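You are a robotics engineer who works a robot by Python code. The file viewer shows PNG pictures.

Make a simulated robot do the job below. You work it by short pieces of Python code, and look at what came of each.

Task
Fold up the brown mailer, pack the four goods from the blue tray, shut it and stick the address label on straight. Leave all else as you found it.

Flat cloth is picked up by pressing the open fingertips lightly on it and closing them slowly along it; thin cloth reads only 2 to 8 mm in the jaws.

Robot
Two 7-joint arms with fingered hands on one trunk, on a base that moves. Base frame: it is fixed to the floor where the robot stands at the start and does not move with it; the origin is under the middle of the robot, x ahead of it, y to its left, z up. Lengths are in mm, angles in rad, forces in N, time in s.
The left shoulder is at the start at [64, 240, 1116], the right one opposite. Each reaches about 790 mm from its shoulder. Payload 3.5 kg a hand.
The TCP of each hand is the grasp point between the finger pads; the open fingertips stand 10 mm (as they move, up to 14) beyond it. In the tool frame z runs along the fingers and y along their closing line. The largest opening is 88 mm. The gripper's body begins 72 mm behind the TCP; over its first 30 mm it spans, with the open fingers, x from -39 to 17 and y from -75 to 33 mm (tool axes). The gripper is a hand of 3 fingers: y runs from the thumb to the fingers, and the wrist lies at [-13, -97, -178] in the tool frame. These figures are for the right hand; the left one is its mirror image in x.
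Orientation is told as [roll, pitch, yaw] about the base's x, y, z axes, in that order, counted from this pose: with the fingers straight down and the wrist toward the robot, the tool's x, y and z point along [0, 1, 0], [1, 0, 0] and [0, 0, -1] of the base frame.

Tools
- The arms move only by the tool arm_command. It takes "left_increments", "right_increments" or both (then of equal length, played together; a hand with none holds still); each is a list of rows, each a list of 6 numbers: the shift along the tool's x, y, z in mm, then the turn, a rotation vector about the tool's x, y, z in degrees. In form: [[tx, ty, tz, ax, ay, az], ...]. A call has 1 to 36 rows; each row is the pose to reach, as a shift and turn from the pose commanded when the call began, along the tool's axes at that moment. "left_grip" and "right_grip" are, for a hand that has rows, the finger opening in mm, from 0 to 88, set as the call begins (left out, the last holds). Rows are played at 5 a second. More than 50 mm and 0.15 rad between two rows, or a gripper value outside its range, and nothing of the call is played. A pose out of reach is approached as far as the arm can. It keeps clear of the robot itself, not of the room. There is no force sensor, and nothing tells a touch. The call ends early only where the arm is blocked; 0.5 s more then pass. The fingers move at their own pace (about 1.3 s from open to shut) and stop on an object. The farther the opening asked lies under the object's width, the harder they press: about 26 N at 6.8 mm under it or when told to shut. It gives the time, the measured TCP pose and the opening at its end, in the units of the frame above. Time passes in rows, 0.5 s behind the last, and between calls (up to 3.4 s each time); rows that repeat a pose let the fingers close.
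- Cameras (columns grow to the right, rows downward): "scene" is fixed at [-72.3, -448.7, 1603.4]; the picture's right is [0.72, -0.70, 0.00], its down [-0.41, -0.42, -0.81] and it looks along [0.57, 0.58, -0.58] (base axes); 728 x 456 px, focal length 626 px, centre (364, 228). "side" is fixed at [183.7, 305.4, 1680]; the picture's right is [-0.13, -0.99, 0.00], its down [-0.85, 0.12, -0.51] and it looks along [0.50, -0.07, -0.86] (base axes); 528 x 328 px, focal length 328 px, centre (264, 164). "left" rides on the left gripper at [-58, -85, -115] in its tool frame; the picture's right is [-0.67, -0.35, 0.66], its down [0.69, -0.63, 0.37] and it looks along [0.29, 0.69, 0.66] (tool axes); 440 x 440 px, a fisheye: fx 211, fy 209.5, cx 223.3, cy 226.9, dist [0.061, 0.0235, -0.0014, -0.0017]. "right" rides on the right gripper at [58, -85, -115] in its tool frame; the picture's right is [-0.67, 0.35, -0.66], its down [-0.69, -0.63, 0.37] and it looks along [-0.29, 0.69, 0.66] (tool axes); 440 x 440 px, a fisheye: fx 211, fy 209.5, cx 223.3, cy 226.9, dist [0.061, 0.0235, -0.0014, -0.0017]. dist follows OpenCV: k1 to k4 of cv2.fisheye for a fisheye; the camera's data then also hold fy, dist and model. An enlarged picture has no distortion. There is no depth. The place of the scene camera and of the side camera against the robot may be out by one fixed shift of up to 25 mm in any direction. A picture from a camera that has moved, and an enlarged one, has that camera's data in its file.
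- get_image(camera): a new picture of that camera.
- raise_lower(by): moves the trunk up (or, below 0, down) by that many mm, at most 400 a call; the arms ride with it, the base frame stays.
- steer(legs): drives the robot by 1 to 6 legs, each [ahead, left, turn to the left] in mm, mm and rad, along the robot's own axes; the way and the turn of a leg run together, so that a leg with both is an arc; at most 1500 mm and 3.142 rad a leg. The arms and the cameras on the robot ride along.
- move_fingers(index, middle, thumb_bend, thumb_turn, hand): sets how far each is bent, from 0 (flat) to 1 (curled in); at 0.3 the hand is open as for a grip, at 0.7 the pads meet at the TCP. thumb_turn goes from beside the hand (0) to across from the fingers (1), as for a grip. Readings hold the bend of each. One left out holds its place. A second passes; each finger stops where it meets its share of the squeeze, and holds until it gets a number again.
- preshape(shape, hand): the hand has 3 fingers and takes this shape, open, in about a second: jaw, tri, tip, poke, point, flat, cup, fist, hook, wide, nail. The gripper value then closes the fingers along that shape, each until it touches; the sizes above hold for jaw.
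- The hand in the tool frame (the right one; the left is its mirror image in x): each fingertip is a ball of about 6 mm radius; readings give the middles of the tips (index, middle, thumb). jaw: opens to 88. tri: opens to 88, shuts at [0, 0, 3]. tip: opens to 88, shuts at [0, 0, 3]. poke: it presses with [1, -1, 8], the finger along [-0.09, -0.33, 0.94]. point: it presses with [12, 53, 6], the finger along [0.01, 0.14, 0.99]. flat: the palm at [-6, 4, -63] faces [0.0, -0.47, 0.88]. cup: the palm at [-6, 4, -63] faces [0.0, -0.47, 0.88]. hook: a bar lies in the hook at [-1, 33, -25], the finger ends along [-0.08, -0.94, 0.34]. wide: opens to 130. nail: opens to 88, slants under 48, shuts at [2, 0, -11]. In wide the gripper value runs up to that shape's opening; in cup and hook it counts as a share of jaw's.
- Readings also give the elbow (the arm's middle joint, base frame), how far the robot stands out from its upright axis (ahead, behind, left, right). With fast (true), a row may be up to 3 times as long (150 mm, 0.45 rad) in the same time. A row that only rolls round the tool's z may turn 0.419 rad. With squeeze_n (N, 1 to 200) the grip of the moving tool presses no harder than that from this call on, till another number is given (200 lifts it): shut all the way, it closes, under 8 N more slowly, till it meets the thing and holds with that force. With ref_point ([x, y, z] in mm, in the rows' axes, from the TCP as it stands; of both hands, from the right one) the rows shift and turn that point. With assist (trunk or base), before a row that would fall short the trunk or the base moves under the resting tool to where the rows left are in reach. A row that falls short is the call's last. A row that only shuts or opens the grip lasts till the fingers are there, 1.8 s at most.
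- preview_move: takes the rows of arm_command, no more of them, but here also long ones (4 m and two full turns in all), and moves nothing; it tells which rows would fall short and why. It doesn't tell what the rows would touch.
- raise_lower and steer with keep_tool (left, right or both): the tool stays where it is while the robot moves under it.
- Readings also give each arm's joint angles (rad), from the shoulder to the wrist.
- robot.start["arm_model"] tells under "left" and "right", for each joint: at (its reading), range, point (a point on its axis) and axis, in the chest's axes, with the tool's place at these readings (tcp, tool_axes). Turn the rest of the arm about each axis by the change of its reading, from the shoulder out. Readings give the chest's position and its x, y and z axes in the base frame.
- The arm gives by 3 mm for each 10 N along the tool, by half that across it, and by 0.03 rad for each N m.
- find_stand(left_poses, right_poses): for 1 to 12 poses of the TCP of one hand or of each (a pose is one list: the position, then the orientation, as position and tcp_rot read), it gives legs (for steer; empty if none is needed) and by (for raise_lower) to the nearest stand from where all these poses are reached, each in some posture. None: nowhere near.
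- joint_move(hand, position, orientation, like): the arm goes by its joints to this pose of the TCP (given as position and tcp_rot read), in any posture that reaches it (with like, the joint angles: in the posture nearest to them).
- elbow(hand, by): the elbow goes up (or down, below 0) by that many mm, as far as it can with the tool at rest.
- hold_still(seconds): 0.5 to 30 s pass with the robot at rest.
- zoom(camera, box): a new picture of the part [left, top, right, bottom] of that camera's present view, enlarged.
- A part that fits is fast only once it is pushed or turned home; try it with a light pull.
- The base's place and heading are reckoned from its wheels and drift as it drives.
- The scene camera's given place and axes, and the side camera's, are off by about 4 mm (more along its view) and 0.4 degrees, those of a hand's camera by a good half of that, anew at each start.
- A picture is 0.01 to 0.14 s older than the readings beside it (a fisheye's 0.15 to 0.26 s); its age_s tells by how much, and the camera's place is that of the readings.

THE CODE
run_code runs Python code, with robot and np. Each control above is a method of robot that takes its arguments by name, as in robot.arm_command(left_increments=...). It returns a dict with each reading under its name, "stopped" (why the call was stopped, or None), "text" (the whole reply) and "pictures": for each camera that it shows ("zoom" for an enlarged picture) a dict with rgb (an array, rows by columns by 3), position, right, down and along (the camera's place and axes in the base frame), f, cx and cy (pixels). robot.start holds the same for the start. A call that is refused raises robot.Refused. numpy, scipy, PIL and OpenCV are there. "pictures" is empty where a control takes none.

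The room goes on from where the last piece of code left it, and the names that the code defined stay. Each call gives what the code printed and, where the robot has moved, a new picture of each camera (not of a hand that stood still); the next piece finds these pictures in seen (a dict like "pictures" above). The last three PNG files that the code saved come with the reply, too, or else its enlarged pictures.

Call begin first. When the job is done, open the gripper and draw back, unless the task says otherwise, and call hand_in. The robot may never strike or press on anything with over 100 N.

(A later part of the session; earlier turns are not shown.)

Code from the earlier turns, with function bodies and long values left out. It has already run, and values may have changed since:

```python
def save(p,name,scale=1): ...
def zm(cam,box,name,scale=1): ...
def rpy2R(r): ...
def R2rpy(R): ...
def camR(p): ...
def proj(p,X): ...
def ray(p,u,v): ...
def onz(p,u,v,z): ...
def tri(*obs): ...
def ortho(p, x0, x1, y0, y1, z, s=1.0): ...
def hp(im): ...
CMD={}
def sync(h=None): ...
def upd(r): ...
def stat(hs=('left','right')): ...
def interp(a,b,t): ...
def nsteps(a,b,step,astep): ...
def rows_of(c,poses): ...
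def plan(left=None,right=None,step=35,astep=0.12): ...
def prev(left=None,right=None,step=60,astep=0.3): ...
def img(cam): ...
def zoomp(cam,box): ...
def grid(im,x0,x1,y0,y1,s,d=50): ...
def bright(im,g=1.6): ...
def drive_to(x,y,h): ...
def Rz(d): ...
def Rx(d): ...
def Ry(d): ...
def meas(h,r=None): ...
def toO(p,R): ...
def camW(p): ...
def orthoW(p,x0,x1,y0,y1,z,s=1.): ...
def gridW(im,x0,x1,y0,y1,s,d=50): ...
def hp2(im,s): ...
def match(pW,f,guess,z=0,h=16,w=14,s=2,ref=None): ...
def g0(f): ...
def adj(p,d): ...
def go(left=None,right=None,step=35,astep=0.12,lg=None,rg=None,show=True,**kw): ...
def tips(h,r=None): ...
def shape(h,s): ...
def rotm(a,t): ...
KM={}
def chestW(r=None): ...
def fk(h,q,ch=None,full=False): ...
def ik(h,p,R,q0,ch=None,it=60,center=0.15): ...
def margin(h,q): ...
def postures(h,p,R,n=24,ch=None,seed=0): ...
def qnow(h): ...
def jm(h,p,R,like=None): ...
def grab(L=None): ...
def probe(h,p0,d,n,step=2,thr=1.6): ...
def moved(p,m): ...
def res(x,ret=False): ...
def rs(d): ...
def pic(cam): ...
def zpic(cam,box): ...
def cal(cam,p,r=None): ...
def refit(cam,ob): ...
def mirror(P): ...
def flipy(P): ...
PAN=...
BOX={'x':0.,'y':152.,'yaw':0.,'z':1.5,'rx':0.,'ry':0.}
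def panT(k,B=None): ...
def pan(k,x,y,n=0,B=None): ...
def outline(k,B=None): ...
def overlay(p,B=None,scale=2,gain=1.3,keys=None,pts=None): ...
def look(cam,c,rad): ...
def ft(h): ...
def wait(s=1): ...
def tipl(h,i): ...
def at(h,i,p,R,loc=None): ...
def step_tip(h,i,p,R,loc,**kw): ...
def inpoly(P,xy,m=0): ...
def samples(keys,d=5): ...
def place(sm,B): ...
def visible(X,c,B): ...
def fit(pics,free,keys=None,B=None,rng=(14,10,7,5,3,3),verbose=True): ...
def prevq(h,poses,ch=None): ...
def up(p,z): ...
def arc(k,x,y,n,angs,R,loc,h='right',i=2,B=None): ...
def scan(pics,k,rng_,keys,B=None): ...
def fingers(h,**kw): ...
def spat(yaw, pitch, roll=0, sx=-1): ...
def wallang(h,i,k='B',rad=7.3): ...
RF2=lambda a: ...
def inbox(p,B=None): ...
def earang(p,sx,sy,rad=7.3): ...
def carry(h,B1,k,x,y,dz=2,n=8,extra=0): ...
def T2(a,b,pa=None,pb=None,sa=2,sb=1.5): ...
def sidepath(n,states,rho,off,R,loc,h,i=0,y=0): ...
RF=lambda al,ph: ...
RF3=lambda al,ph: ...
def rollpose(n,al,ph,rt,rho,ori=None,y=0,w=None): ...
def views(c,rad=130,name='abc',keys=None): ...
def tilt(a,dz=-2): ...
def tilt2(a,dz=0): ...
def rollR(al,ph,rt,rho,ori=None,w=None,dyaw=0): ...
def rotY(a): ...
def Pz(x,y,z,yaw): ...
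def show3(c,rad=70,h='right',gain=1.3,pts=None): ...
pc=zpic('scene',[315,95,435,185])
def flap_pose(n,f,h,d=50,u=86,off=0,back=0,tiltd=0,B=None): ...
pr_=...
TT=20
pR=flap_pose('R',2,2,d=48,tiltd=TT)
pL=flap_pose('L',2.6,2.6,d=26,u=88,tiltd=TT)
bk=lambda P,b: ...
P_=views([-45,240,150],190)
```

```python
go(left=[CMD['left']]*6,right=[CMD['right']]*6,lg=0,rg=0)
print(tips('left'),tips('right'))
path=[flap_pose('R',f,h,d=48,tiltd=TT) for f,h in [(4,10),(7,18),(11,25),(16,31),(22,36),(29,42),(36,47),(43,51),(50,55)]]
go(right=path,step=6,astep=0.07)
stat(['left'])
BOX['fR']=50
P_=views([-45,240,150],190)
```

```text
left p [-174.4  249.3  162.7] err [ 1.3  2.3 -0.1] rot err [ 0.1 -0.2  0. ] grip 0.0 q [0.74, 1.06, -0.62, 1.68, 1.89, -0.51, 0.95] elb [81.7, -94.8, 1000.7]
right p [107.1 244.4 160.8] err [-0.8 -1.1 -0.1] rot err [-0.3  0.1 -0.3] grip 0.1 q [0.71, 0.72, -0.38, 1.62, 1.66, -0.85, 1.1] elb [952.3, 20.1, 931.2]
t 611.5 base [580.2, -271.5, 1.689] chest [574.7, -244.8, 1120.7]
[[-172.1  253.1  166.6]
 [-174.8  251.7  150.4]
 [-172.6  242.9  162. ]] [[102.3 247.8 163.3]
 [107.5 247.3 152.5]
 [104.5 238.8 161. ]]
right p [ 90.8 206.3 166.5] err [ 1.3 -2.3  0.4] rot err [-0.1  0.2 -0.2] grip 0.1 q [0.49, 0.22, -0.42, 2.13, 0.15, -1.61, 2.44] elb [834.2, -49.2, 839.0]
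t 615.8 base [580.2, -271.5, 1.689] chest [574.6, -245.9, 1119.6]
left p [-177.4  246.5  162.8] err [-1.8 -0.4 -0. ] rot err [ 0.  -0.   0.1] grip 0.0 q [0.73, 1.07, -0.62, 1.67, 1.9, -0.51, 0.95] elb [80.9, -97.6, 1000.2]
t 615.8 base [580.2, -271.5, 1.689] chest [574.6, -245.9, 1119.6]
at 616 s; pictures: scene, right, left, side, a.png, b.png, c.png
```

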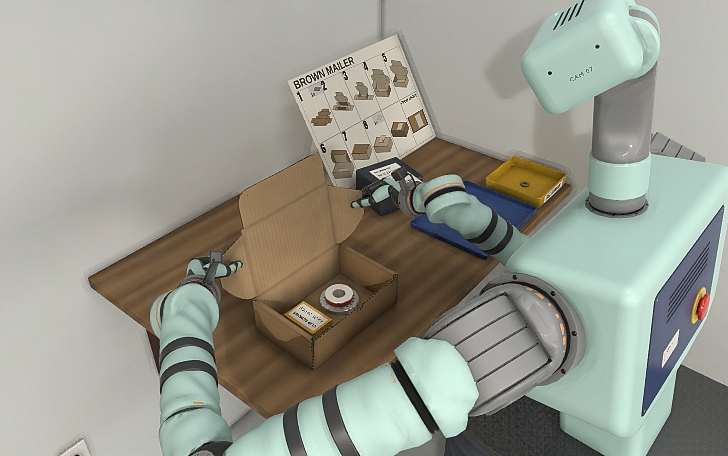

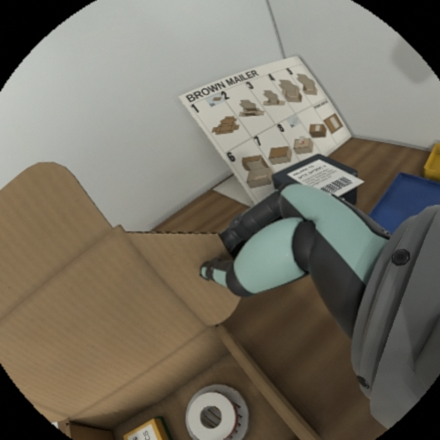

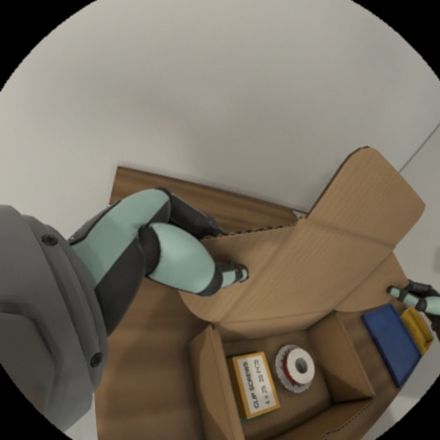

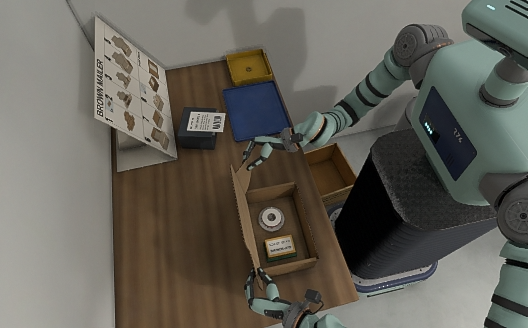

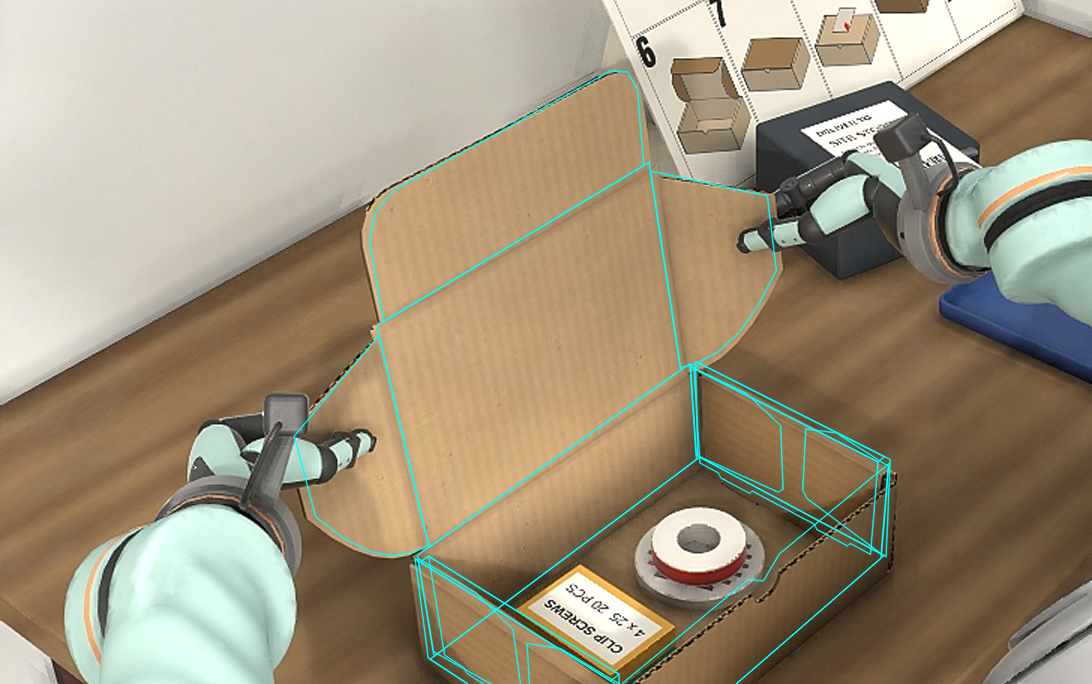

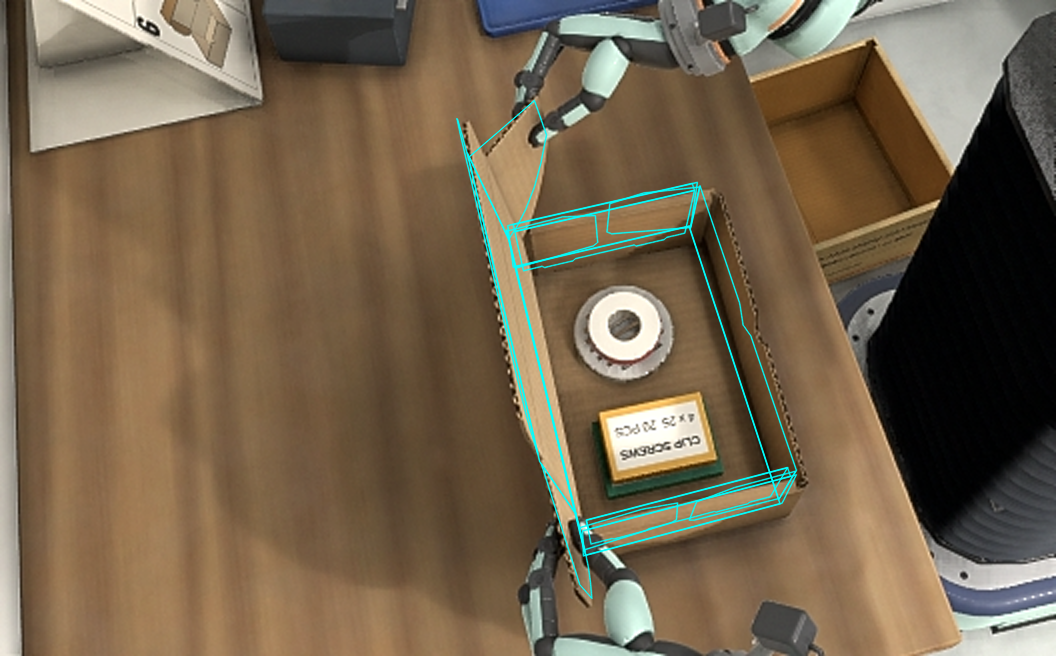

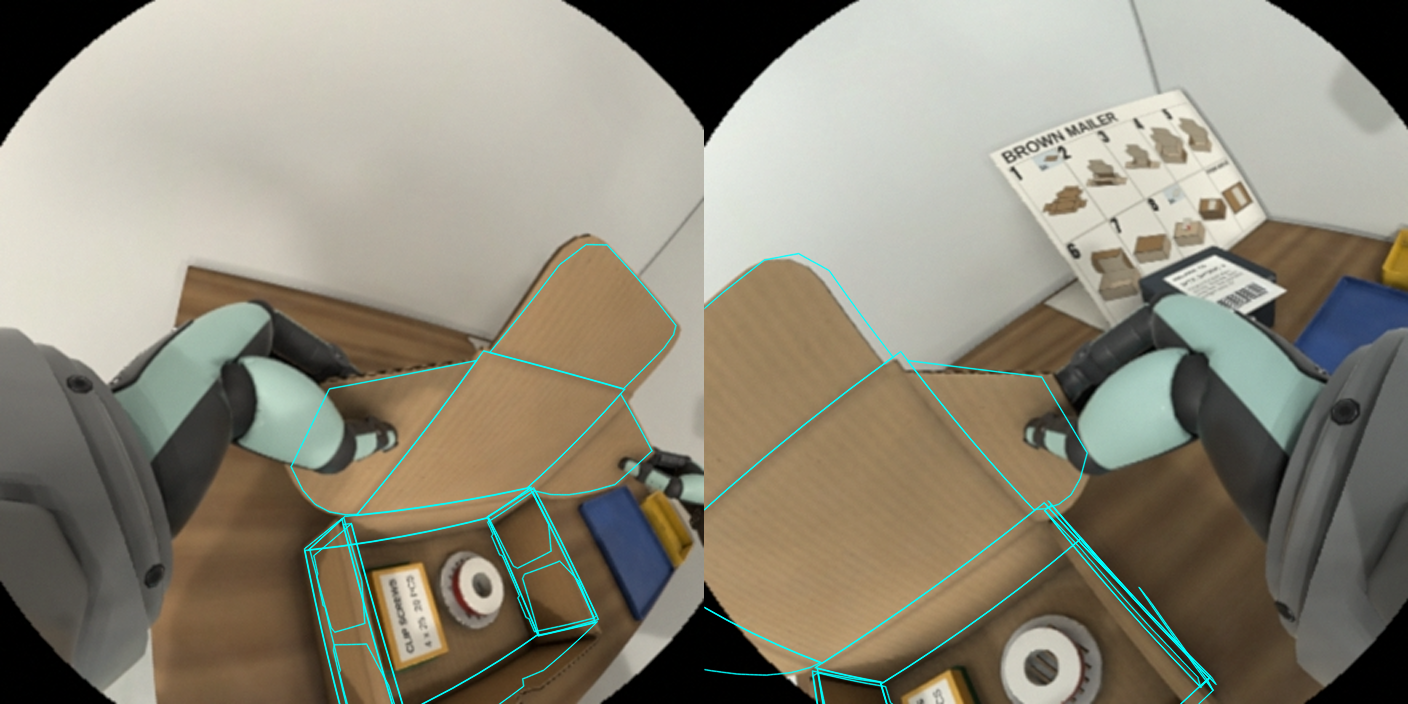

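```python
B0=dict(BOX)
BOX['fR']=45
fit(P_,['x','y','yaw','lid','fL','fR'],rng=(10,7,5,3,3))
print(np.round(KM['right']['lo'],2),np.round(KM['right']['hi'],2))
print(tips('right'),tips('left'))
path=[flap_pose('R',f,h,d=48,tiltd=TT,B=B0) for f,h in [(57,58),(64,61),(71,63),(78,65),(85,66),(92,66)]]
print(prevq('right',path))
go(right=path,step=6,astep=0.07)
stat(['left'])
BOX['fR']=82
P_=[look('scene',[-45,240,150],190),look('side',[-45,240,150],220),pic('left'),pic('right')]
fit(P_,['x','y','yaw','lid','fL','fR'],rng=(10,7,5,3,3))
print(tips('right'),tips('left'))
P_=views([-45,240,150],190)
```

```text
fit {'x': -49.7, 'y': 155.8, 'yaw': -2.0, 'lid': -7.1, 'fL': 3.1, 'fR': 42.7} n 3374 med 0.81
[-1.1 -0.4 -2.6  0.  -2.9 -2.9 -3. ] [3.  2.6 2.6 2.5 2.9 2.9 3. ]
[[ 90.3 212.3 168.6]
 [ 95.5 207.8 155.7]
 [ 85.6 203.8 166.2]] [[-175.1  250.3  166.7]
 [-177.   249.1  153.1]
 [-175.   240.6  164. ]]
[(np.float64(0.42), np.float64(0.0)), (np.float64(0.33), np.float64(0.0)), (np.float64(0.28), np.float64(0.0)), (np.float64(0.25), np.float64(0.0)), (np.float64(0.24), np.float64(0.0)), (np.float64(0.23), np.float64(0.0))]
right p [ 58.9 195.9 169.7] err [ 2.4 -1.4  2.1] rot err [-0.2 -0.3 -0.6] grip 0.1 q [0.52, 0.01, -0.52, 2.04, -0.12, -1.81, 2.59] elb [768.0, -61.5, 837.4]
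t 617.8 base [580.2, -271.5, 1.689] chest [574.3, -246.1, 1120.0]
left p [-179.6  249.7  163.4] err [-3.9  2.7  0.6] rot err [ 0.  -0.   0.1] grip 0.0 q [0.73, 1.07, -0.62, 1.67, 1.91, -0.52, 0.94] elb [80.9, -97.6, 1000.2]
t 617.8 base [580.2, -271.5, 1.689] chest [574.3, -246.1, 1120.0]
fit {'x': -51.1, 'y': 154.4, 'yaw': -1.2, 'lid': -9.1, 'fL': 2.8, 'fR': 86.3} n 3265 med 0.7
[[ 59.5 201.9 171.8]
 [ 62.1 194.1 159.9]
 [ 52.1 195.9 170.3]] [[-176.2  254.7  166.4]
 [-179.8  252.5  153.2]
 [-177.1  243.7  164.6]]
at 618 s; pictures: scene, right, side, a.png, b.png, c.png
```

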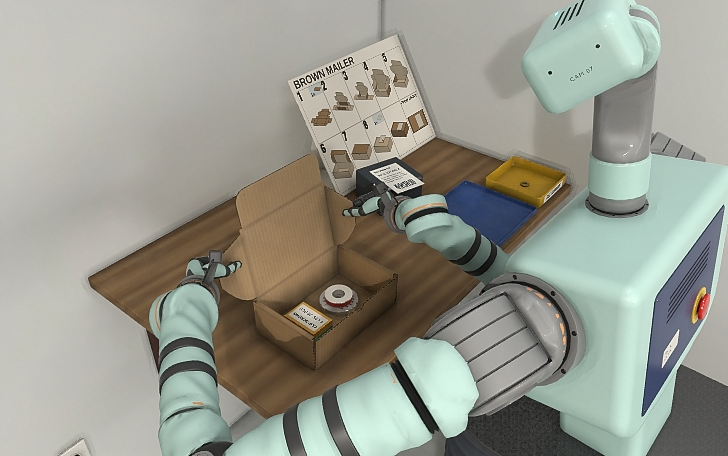

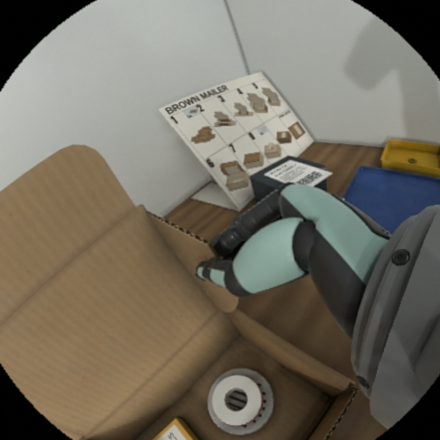

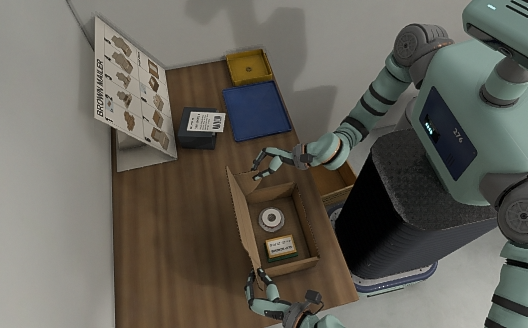

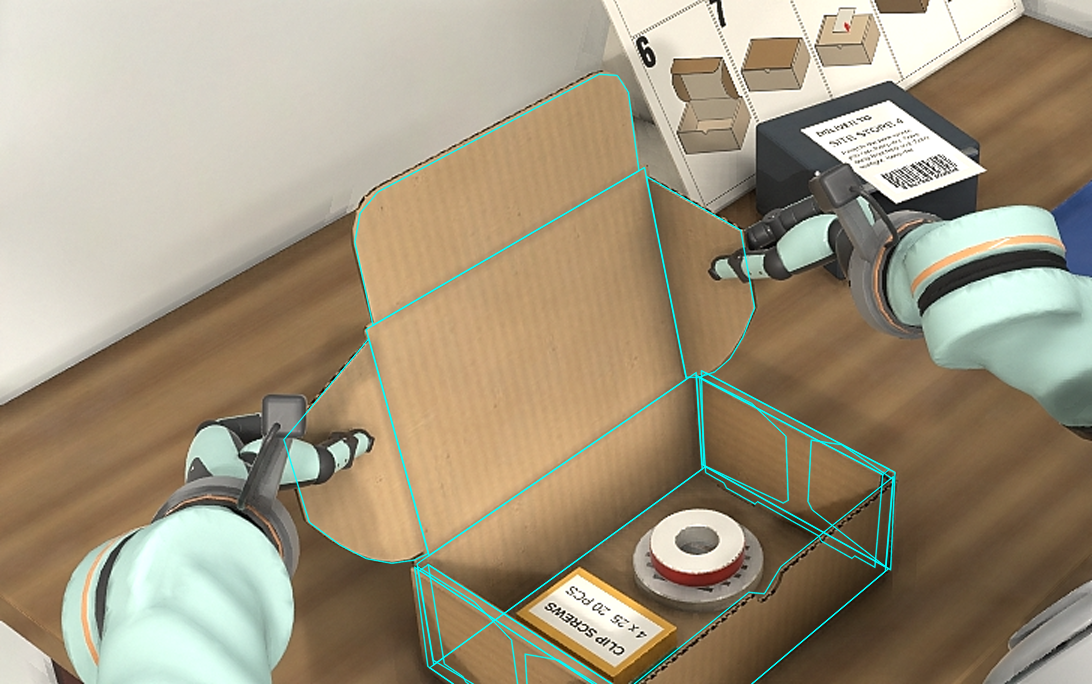

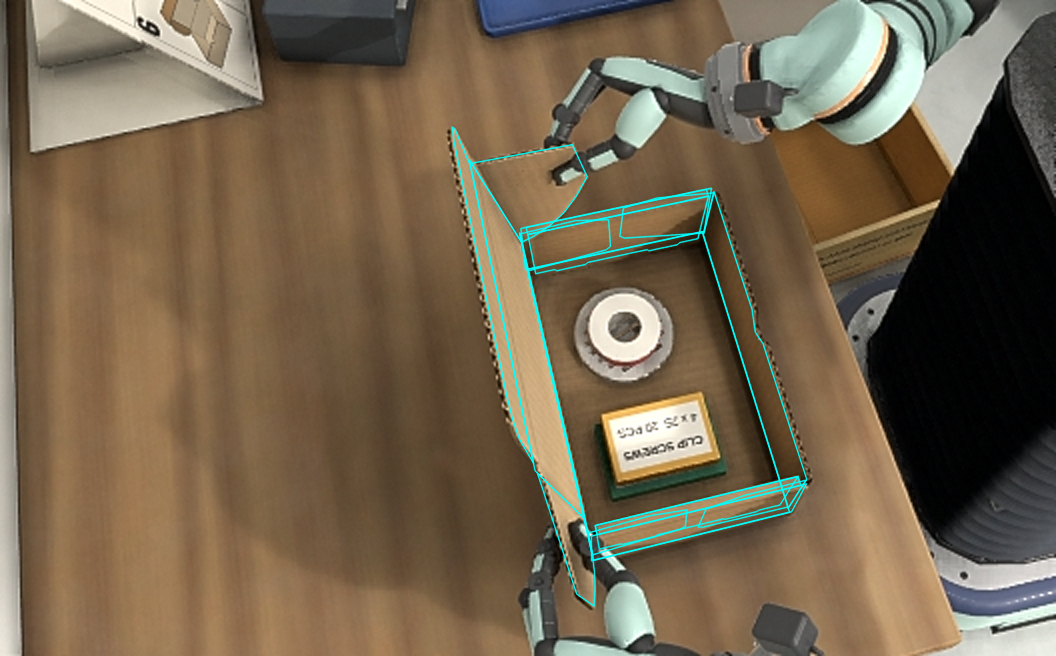

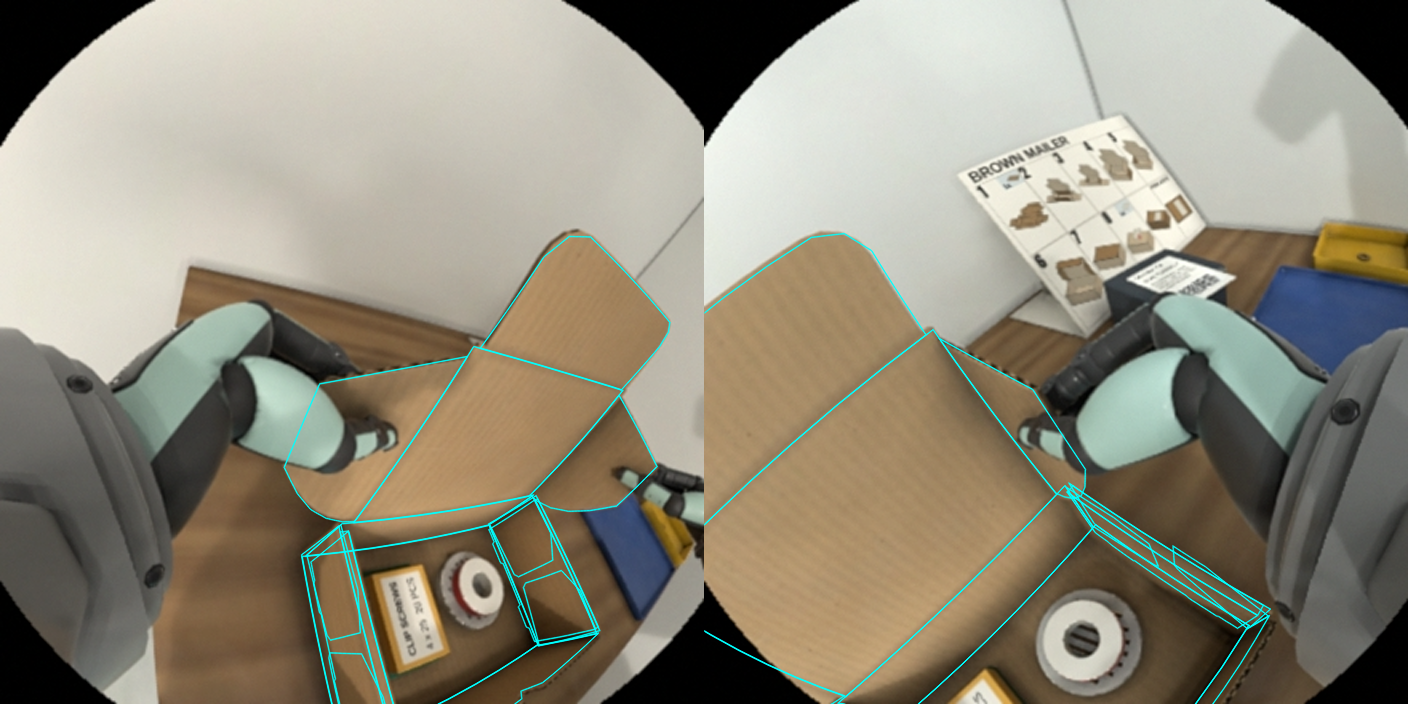

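```python
path=[flap_pose('R',f,h,d=48,tiltd=TT,B=B0) for f,h in [(99,68),(106,70),(113,72),(119,73)]]
print(prevq('right',path))
go(right=path,step=6,astep=0.07)
BOX['fR']=110
P_=[look('scene',[-45,240,150],190),look('side',[-45,240,150],220),pic('left'),pic('right')]
fit(P_,['x','y','yaw','lid','fL','fR'],rng=(10,7,5,3,3))
save(overlay(P_[1]),'c.png')
print(tips('right'))
path=[flap_pose('R',f,h,d=48,tiltd=TT,B=B0) for f,h in [(110,71),(100,68),(90,66),(82,65)]]
go(right=path,step=6,astep=0.07)
go(right=[CMD['right']]*4,rg=36)
BOX['fR']=80
P_=[look('scene',[-45,240,150],190),look('side',[-45,240,150],220),pic('left'),pic('right')]
fit(P_,['x','y','yaw','lid','fL','fR'],rng=(10,7,5,3,3))
save(overlay(P_[0],scale=1.5),'a.png'); save(overlay(P_[1]),'b.png')
```

```text
[(np.float64(0.26), np.float64(0.0)), (np.float64(0.2), np.float64(0.0)), (np.float64(0.16), np.float64(0.0)), (np.float64(0.15), np.float64(0.0))]
right p [ 39.4 201.5 167.2] err [ 4.9 -1.7  0.4] rot err [-0.2 -0.9 -1.7] grip 0.2 q [0.59, -0.07, -0.58, 1.9, -0.22, -1.96, 2.77] elb [738.1, -48.1, 848.3]
t 619.1 base [580.2, -271.5, 1.689] chest [571.7, -244.9, 1120.4]
fit {'x': -53.4, 'y': 157.5, 'yaw': -0.1, 'lid': -9.0, 'fL': 3.4, 'fR': 104.9} n 3149 med 0.64
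[[ 42.8 208.3 168.9]
 [ 44.4 201.2 158.7]
 [ 32.5 202.4 168.7]]
right p [ 64.2 196.3 168.1] err [-0.6 -1.5  0.5] rot err [-0.3 -0.1 -0.1] grip 0.1 q [0.55, 0.11, -0.55, 2.07, -0.01, -1.86, 2.67] elb [795.3, -43.3, 840.6]
t 621.1 base [580.2, -271.5, 1.689] chest [572.1, -245.1, 1120.3]
right p [ 63.9 198.  168.8] err [-1.   0.2  1.2] rot err [-0.4 -0.2  0.2] grip 35.4 q [0.55, 0.11, -0.55, 2.07, -0.0, -1.86, 2.67] elb [795.3, -43.3, 840.6]
t 623.9 base [580.2, -271.5, 1.689] chest [572.0, -244.9, 1120.3]
fit {'x': -47.0, 'y': 156.1, 'yaw': -0.6, 'lid': -8.7, 'fL': 3.5, 'fR': 69.7} n 3239 med 0.68
at 624 s; pictures: scene, right, side, c.png, a.png, b.png
```

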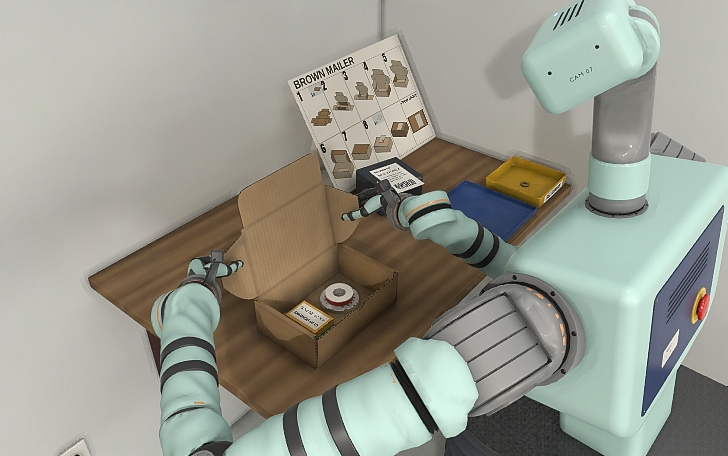

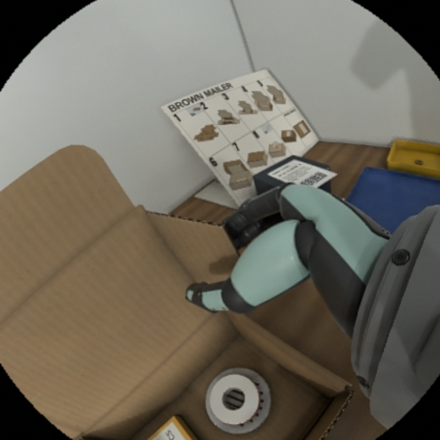

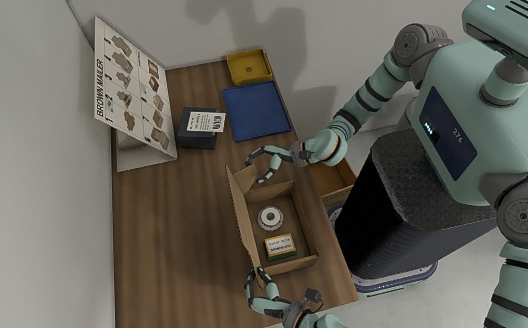

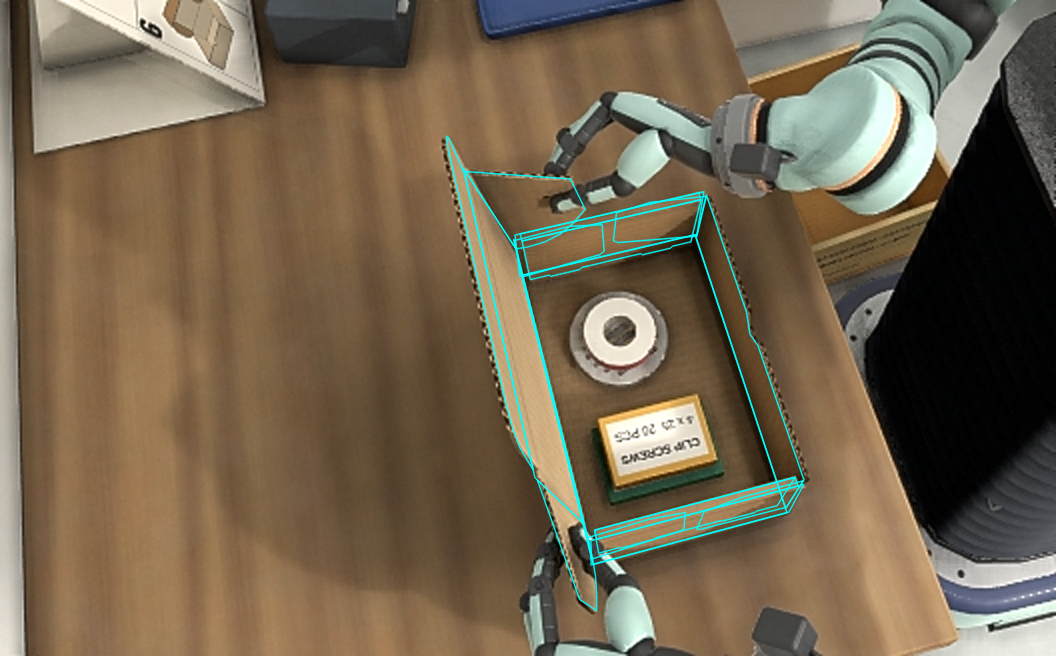

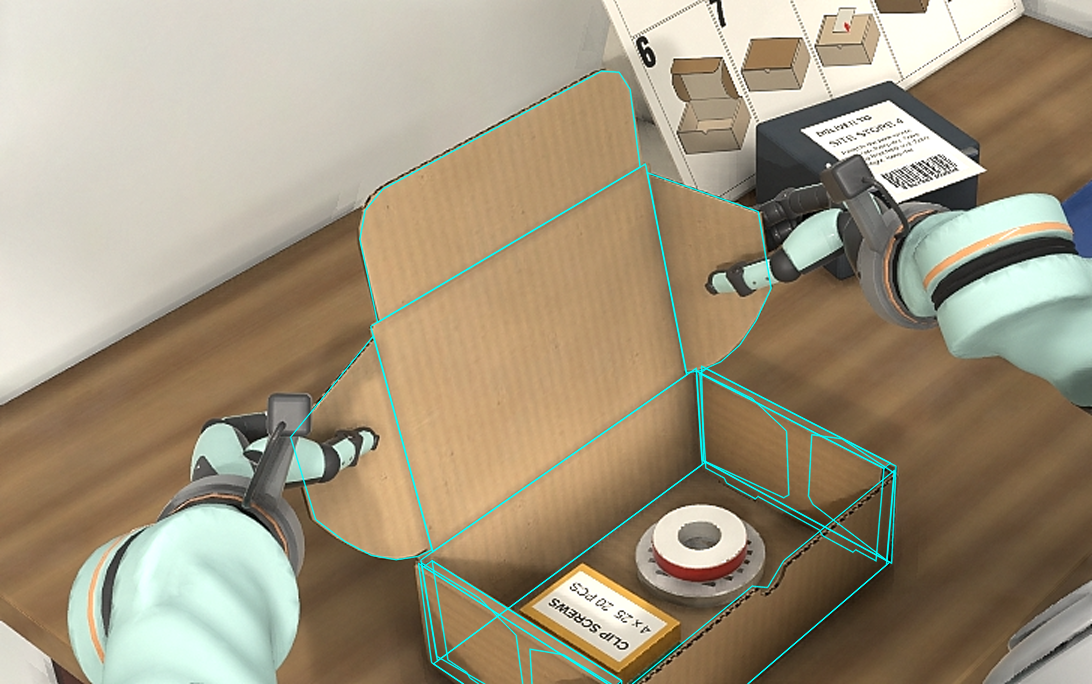

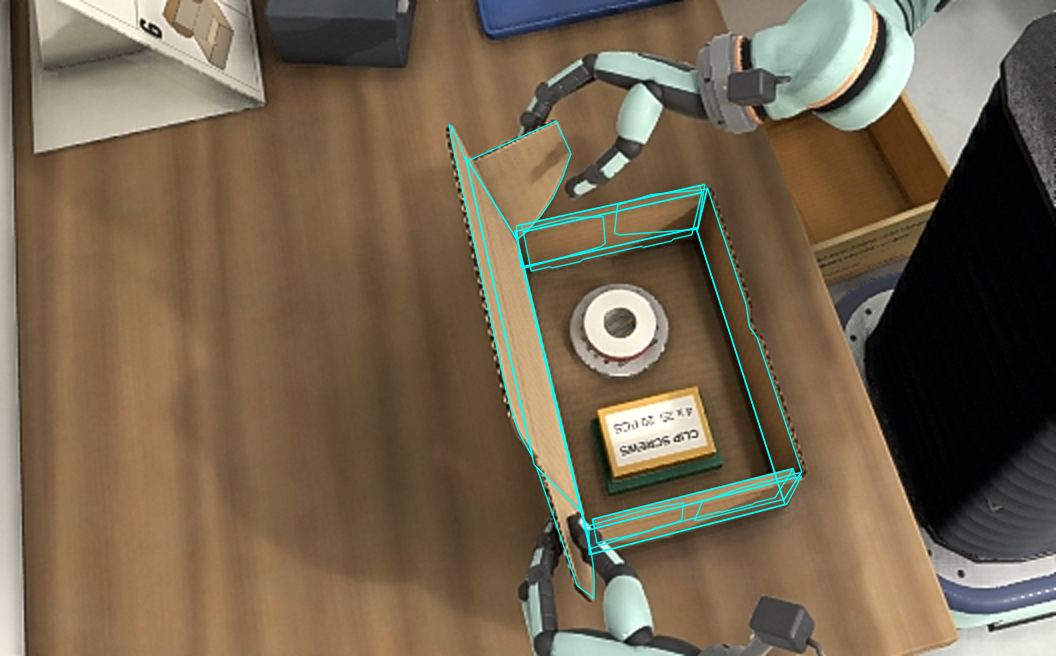

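```python
B0=dict(BOX)
locR=(np.array(tipl('right',0))+np.array(tipl('right',1)))/2; print(locR)
def flap_push(n,f,h,loc,d=46,u=86,B=None,off=-7.3,tiltd=TT):
    sx=1 if n=='R' else -1; R=flap_pose(n,f,h,tiltd=tiltd,B=B)[1]; B=dict(B or BOX); B['f'+n]=f
    return (pan('f'+n,sx*(102+d),144.5+u,off,B)-R@loc,R)
path=[flap_push('R',f,62,locR,B=B0) for f in (70,80,90,100,110,117,122)]
print(prevq('right',path))
go(right=path,step=7,astep=0.07)
BOX['fR']=113
P_=[look('scene',[-45,240,150],190),look('side',[-45,240,150],220),pic('left'),pic('right')]
fit(P_,['x','y','yaw','lid','fL','fR'],rng=(10,7,5,3,3))
save(overlay(P_[0],scale=1.5),'a.png'); save(overlay(P_[1]),'b.png')
```

```text
[-2.4 24.4  2.8]
[(np.float64(0.33), np.float64(0.0)), (np.float64(0.26), np.float64(0.0)), (np.float64(0.23), np.float64(0.0)), (np.float64(0.22), np.float64(0.0)), (np.float64(0.21), np.float64(0.0)), (np.float64(0.2), np.float64(0.0)), (np.float64(0.19), np.float64(0.0))]
right p [ 16.8 190.8 173. ] err [ 0.3 -1.5  0.3] rot err [-0.3 -0.1 -0.1] grip 35.4 q [0.61, -0.01, -0.59, 2.01, 0.02, -1.94, 2.67] elb [755.7, -40.6, 847.9]
t 626.5 base [580.2, -271.5, 1.689] chest [571.8, -245.1, 1120.7]
fit {'x': -48.4, 'y': 155.4, 'yaw': -0.9, 'lid': -8.7, 'fL': 3.0, 'fR': 127.2} n 3220 med 0.66
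at 627 s; pictures: scene, right, side, a.png, b.png
```

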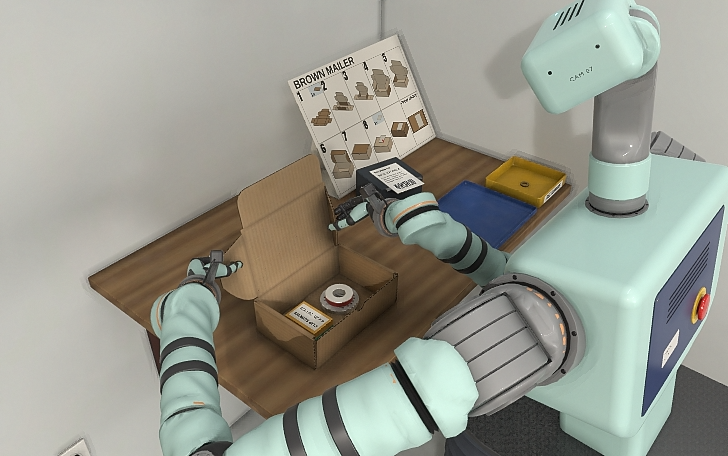

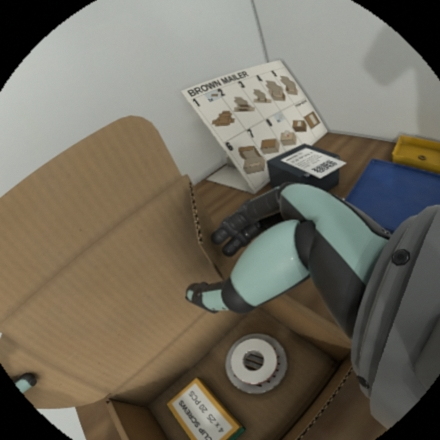

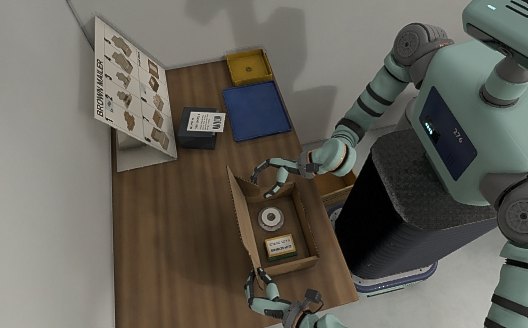

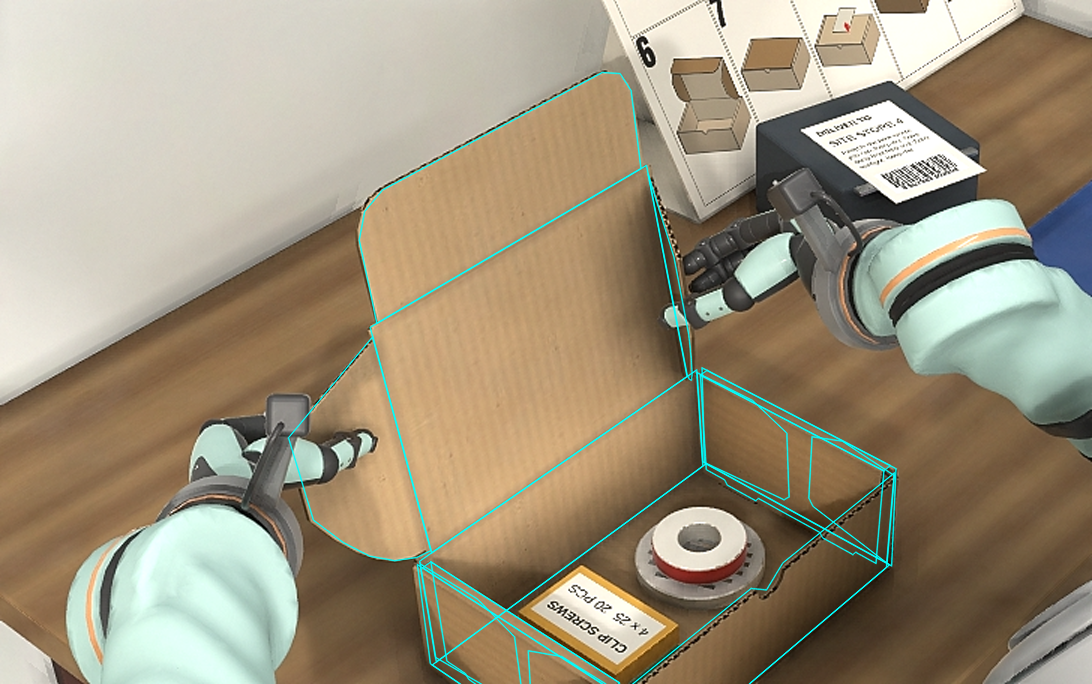

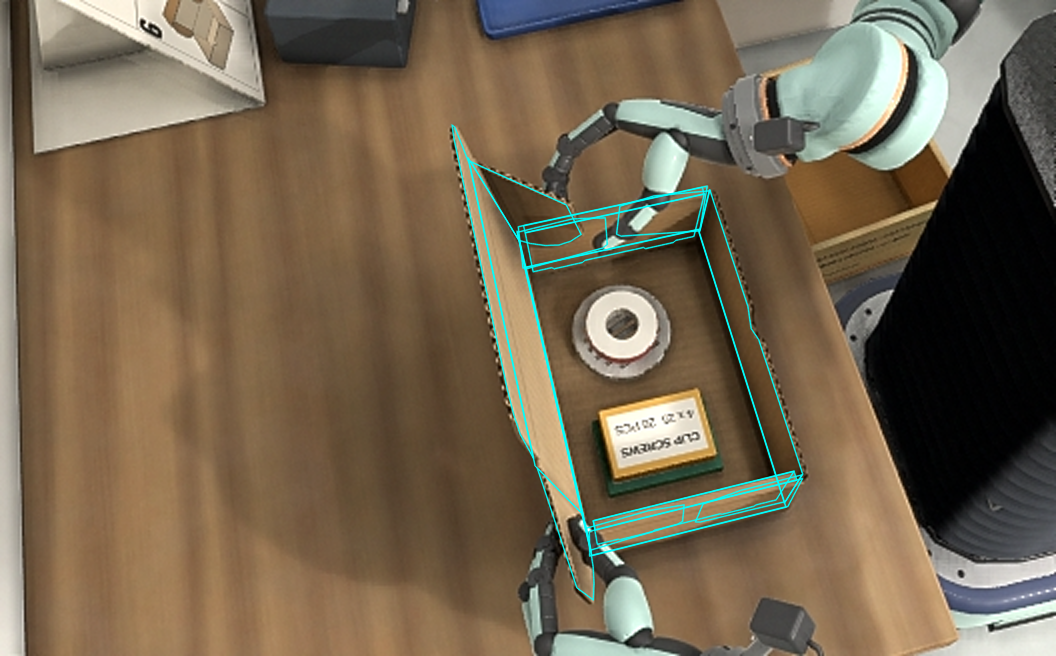

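```python
path=[flap_push('R',f,62,locR,B=B0) for f in (112,100,90,80,72)]
go(right=path,step=7,astep=0.07)
BOX['fR']=88
P_=[look('scene',[-45,240,150],190),look('side',[-45,240,150],220),pic('left'),pic('right')]
fit(P_,['x','y','yaw','lid','fL','fR'],rng=(10,7,5,3,3))
save(overlay(P_[0],scale=1.5),'a.png'); save(overlay(P_[1]),'b.png')
```

```text
right p [ 53.7 192.3 174.1] err [-2.2 -0.9  1.6] rot err [-0.3  0.1  0.1] grip 35.4 q [0.56, 0.08, -0.52, 2.09, 0.08, -1.92, 2.62] elb [783.8, -39.0, 844.1]
t 628.8 base [580.2, -271.5, 1.689] chest [572.1, -245.0, 1120.7]
fit {'x': -46.7, 'y': 155.8, 'yaw': -0.6, 'lid': -8.8, 'fL': 2.9, 'fR': 84.3} n 3326 med 0.75
at 629 s; pictures: scene, right, side, a.png, b.png
```

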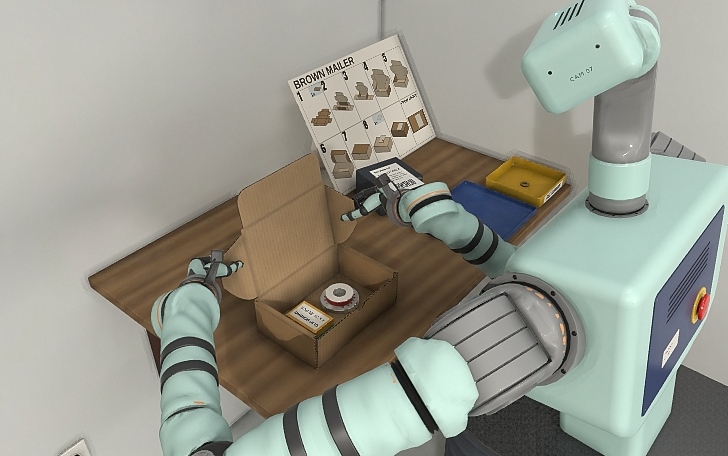

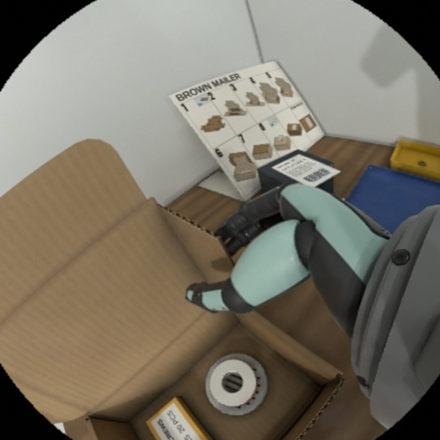

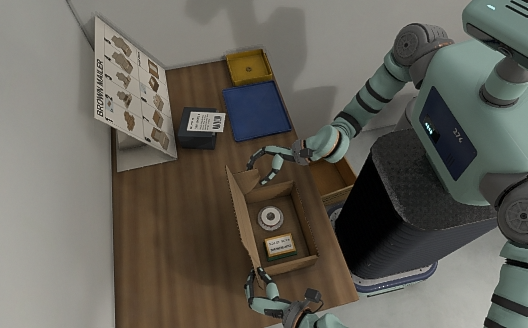

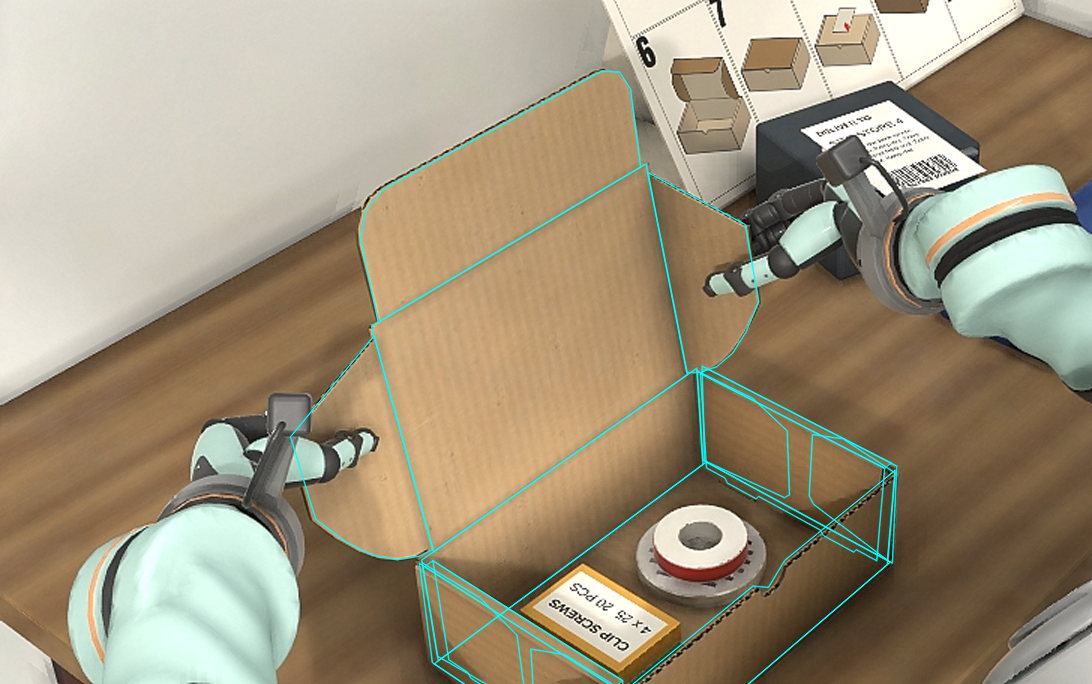

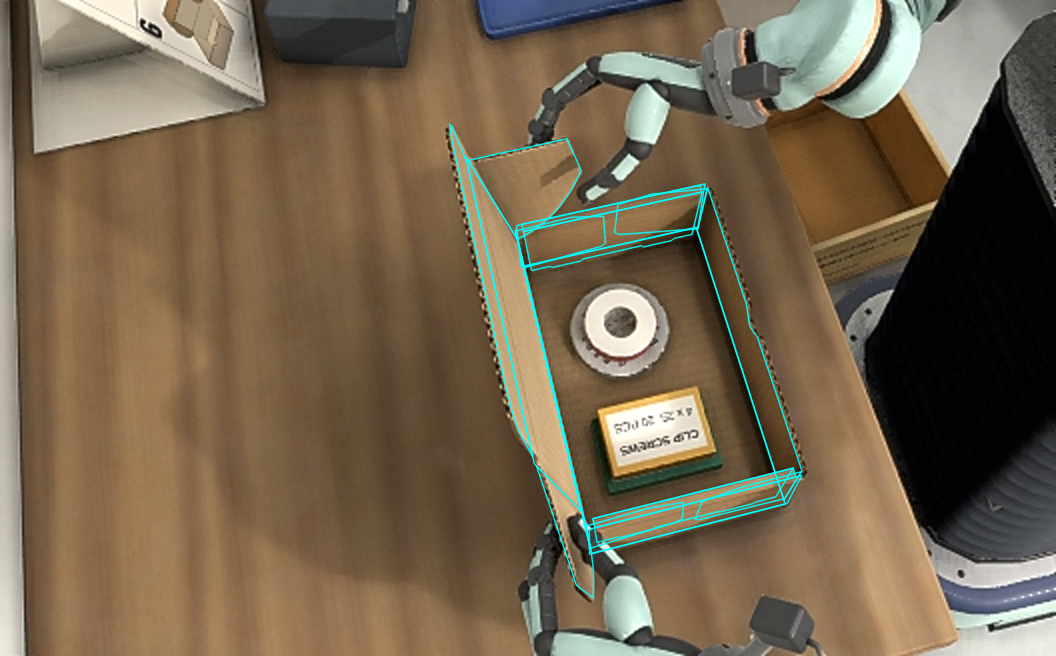

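```python
B0=dict(BOX)
go(left=[CMD['left']]*4,right=[flap_push('R',70,58,locR,d=44,B=B0)]*4,lg=36,rg=52)
locR=(np.array(tipl('right',0))+np.array(tipl('right',1)))/2; print(locR)
go(left=[flap_pose('L',3,3,d=48,tiltd=TT,B=B0)],right=[flap_push('R',84,55,locR,d=16,B=B0,off=-16),flap_push('R',84,55,locR,d=14,B=B0,off=-7.5)],step=6)
go(left=[CMD['left']]*6,lg=0)
path=[flap_pose('L',f,h,d=48,tiltd=TT,B=B0) for f,h in [(5,10),(8,18),(12,25),(17,31),(23,36),(30,42),(37,47),(44,51),(51,55),(58,58),(65,61),(72,63),(79,65)]]
print(prevq('left',path))
go(left=path,step=6,astep=0.07)
stat(['right'])
BOX['fL']=72
P_=[look('scene',[-45,240,150],190),look('side',[-45,240,150],220),pic('left'),pic('right')]
fit(P_,['x','y','yaw','lid','fL','fR'],rng=(14,10,7,5,3,3))
save(overlay(P_[0],scale=1.5),'a.png'); save(overlay(P_[1]),'b.png')
```

```text
left p [-176.2  247.9  163.7] err [-0.5  0.9  0.9] rot err [ 0.  -0.1 -0. ] grip 34.6 q [0.74, 1.06, -0.62, 1.67, 1.89, -0.51, 0.96] elb [83.6, -95.7, 998.8]
right p [ 56.9 194.5 173.1] err [-1.   0.2  0.8] rot err [-0.2  0.3  0.1] grip 51.9 q [0.56, 0.12, -0.5, 2.12, 0.15, -1.85, 2.57] elb [799.3, -39.1, 842.7]
t 630.7 base [580.2, -271.5, 1.689] chest [572.2, -245.1, 1120.7]
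[-1.9 32.1  3.4]
left p [-198.2  248.3  160.6] err [0.3 2.1 0.2] rot err [ 0.1 -0.1  0.1] grip 34.6 q [0.71, 1.09, -0.58, 1.64, 2.01, -0.6, 0.92] elb [79.7, -105.4, 1005.2]
right p [ 39.1 212.2 168.7] err [-1.  -1.4  0.4] rot err [-0.3  0.2  0. ] grip 52.2 q [0.62, 0.14, -0.51, 2.03, 0.18, -1.78, 2.57] elb [798.0, -20.7, 854.3]
t 632.2 base [580.2, -271.5, 1.689] chest [572.1, -244.8, 1120.0]
left p [-198.1  248.4  160.5] err [0.4 2.2 0.1] rot err [ 0.2 -0.1  0.1] grip 0.0 q [0.71, 1.09, -0.58, 1.64, 2.01, -0.6, 0.92] elb [79.7, -105.4, 1005.2]
t 634.6 base [580.2, -271.5, 1.689] chest [572.0, -244.7, 1120.0]
[(np.float64(0.76), np.float64(0.0)), (np.float64(0.64), np.float64(0.0)), (np.float64(0.55), np.float64(0.0)), (np.float64(0.48), np.float64(0.0)), (np.float64(0.43), np.float64(0.0)), (np.float64(0.37), np.float64(0.0)), (np.float64(0.34), np.float64(0.0)), (np.float64(0.32), np.float64(0.0)), (np.float64(0.3), np.float64(0.0)), (np.float64(0.3), np.float64(0.0)), (np.float64(0.31), np.float64(0.0)), (np.float64(0.31), np.float64(0.0)), (np.float64(0.31), np.float64(0.0))]
left p [-159.9  202.   170. ] err [-1.3  2.4  0.5] rot err [ 0.3 -0.3  0.6] grip 0.0 q [0.48, 0.22, -0.39, 2.2, 0.15, -1.91, 2.61] elb [278.8, -118.2, 837.1]
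t 640.0 base [580.2, -271.5, 1.689] chest [575.4, -244.9, 1120.5]
right p [ 40.5 212.2 168.9] err [ 0.5 -1.4  0.6] rot err [-0.3  0.1 -0. ] grip 51.9 q [0.62, 0.14, -0.51, 2.03, 0.18, -1.78, 2.57] elb [798.0, -20.7, 854.3]
t 640.0 base [580.2, -271.5, 1.689] chest [575.4, -244.9, 1120.5]
fit {'x': -41.2, 'y': 153.4, 'yaw': 0.4, 'lid': -9.5, 'fL': 72.7, 'fR': 106.6} n 2478 med 0.68
at 640 s; pictures: scene, right, left, side, a.png, b.png
```

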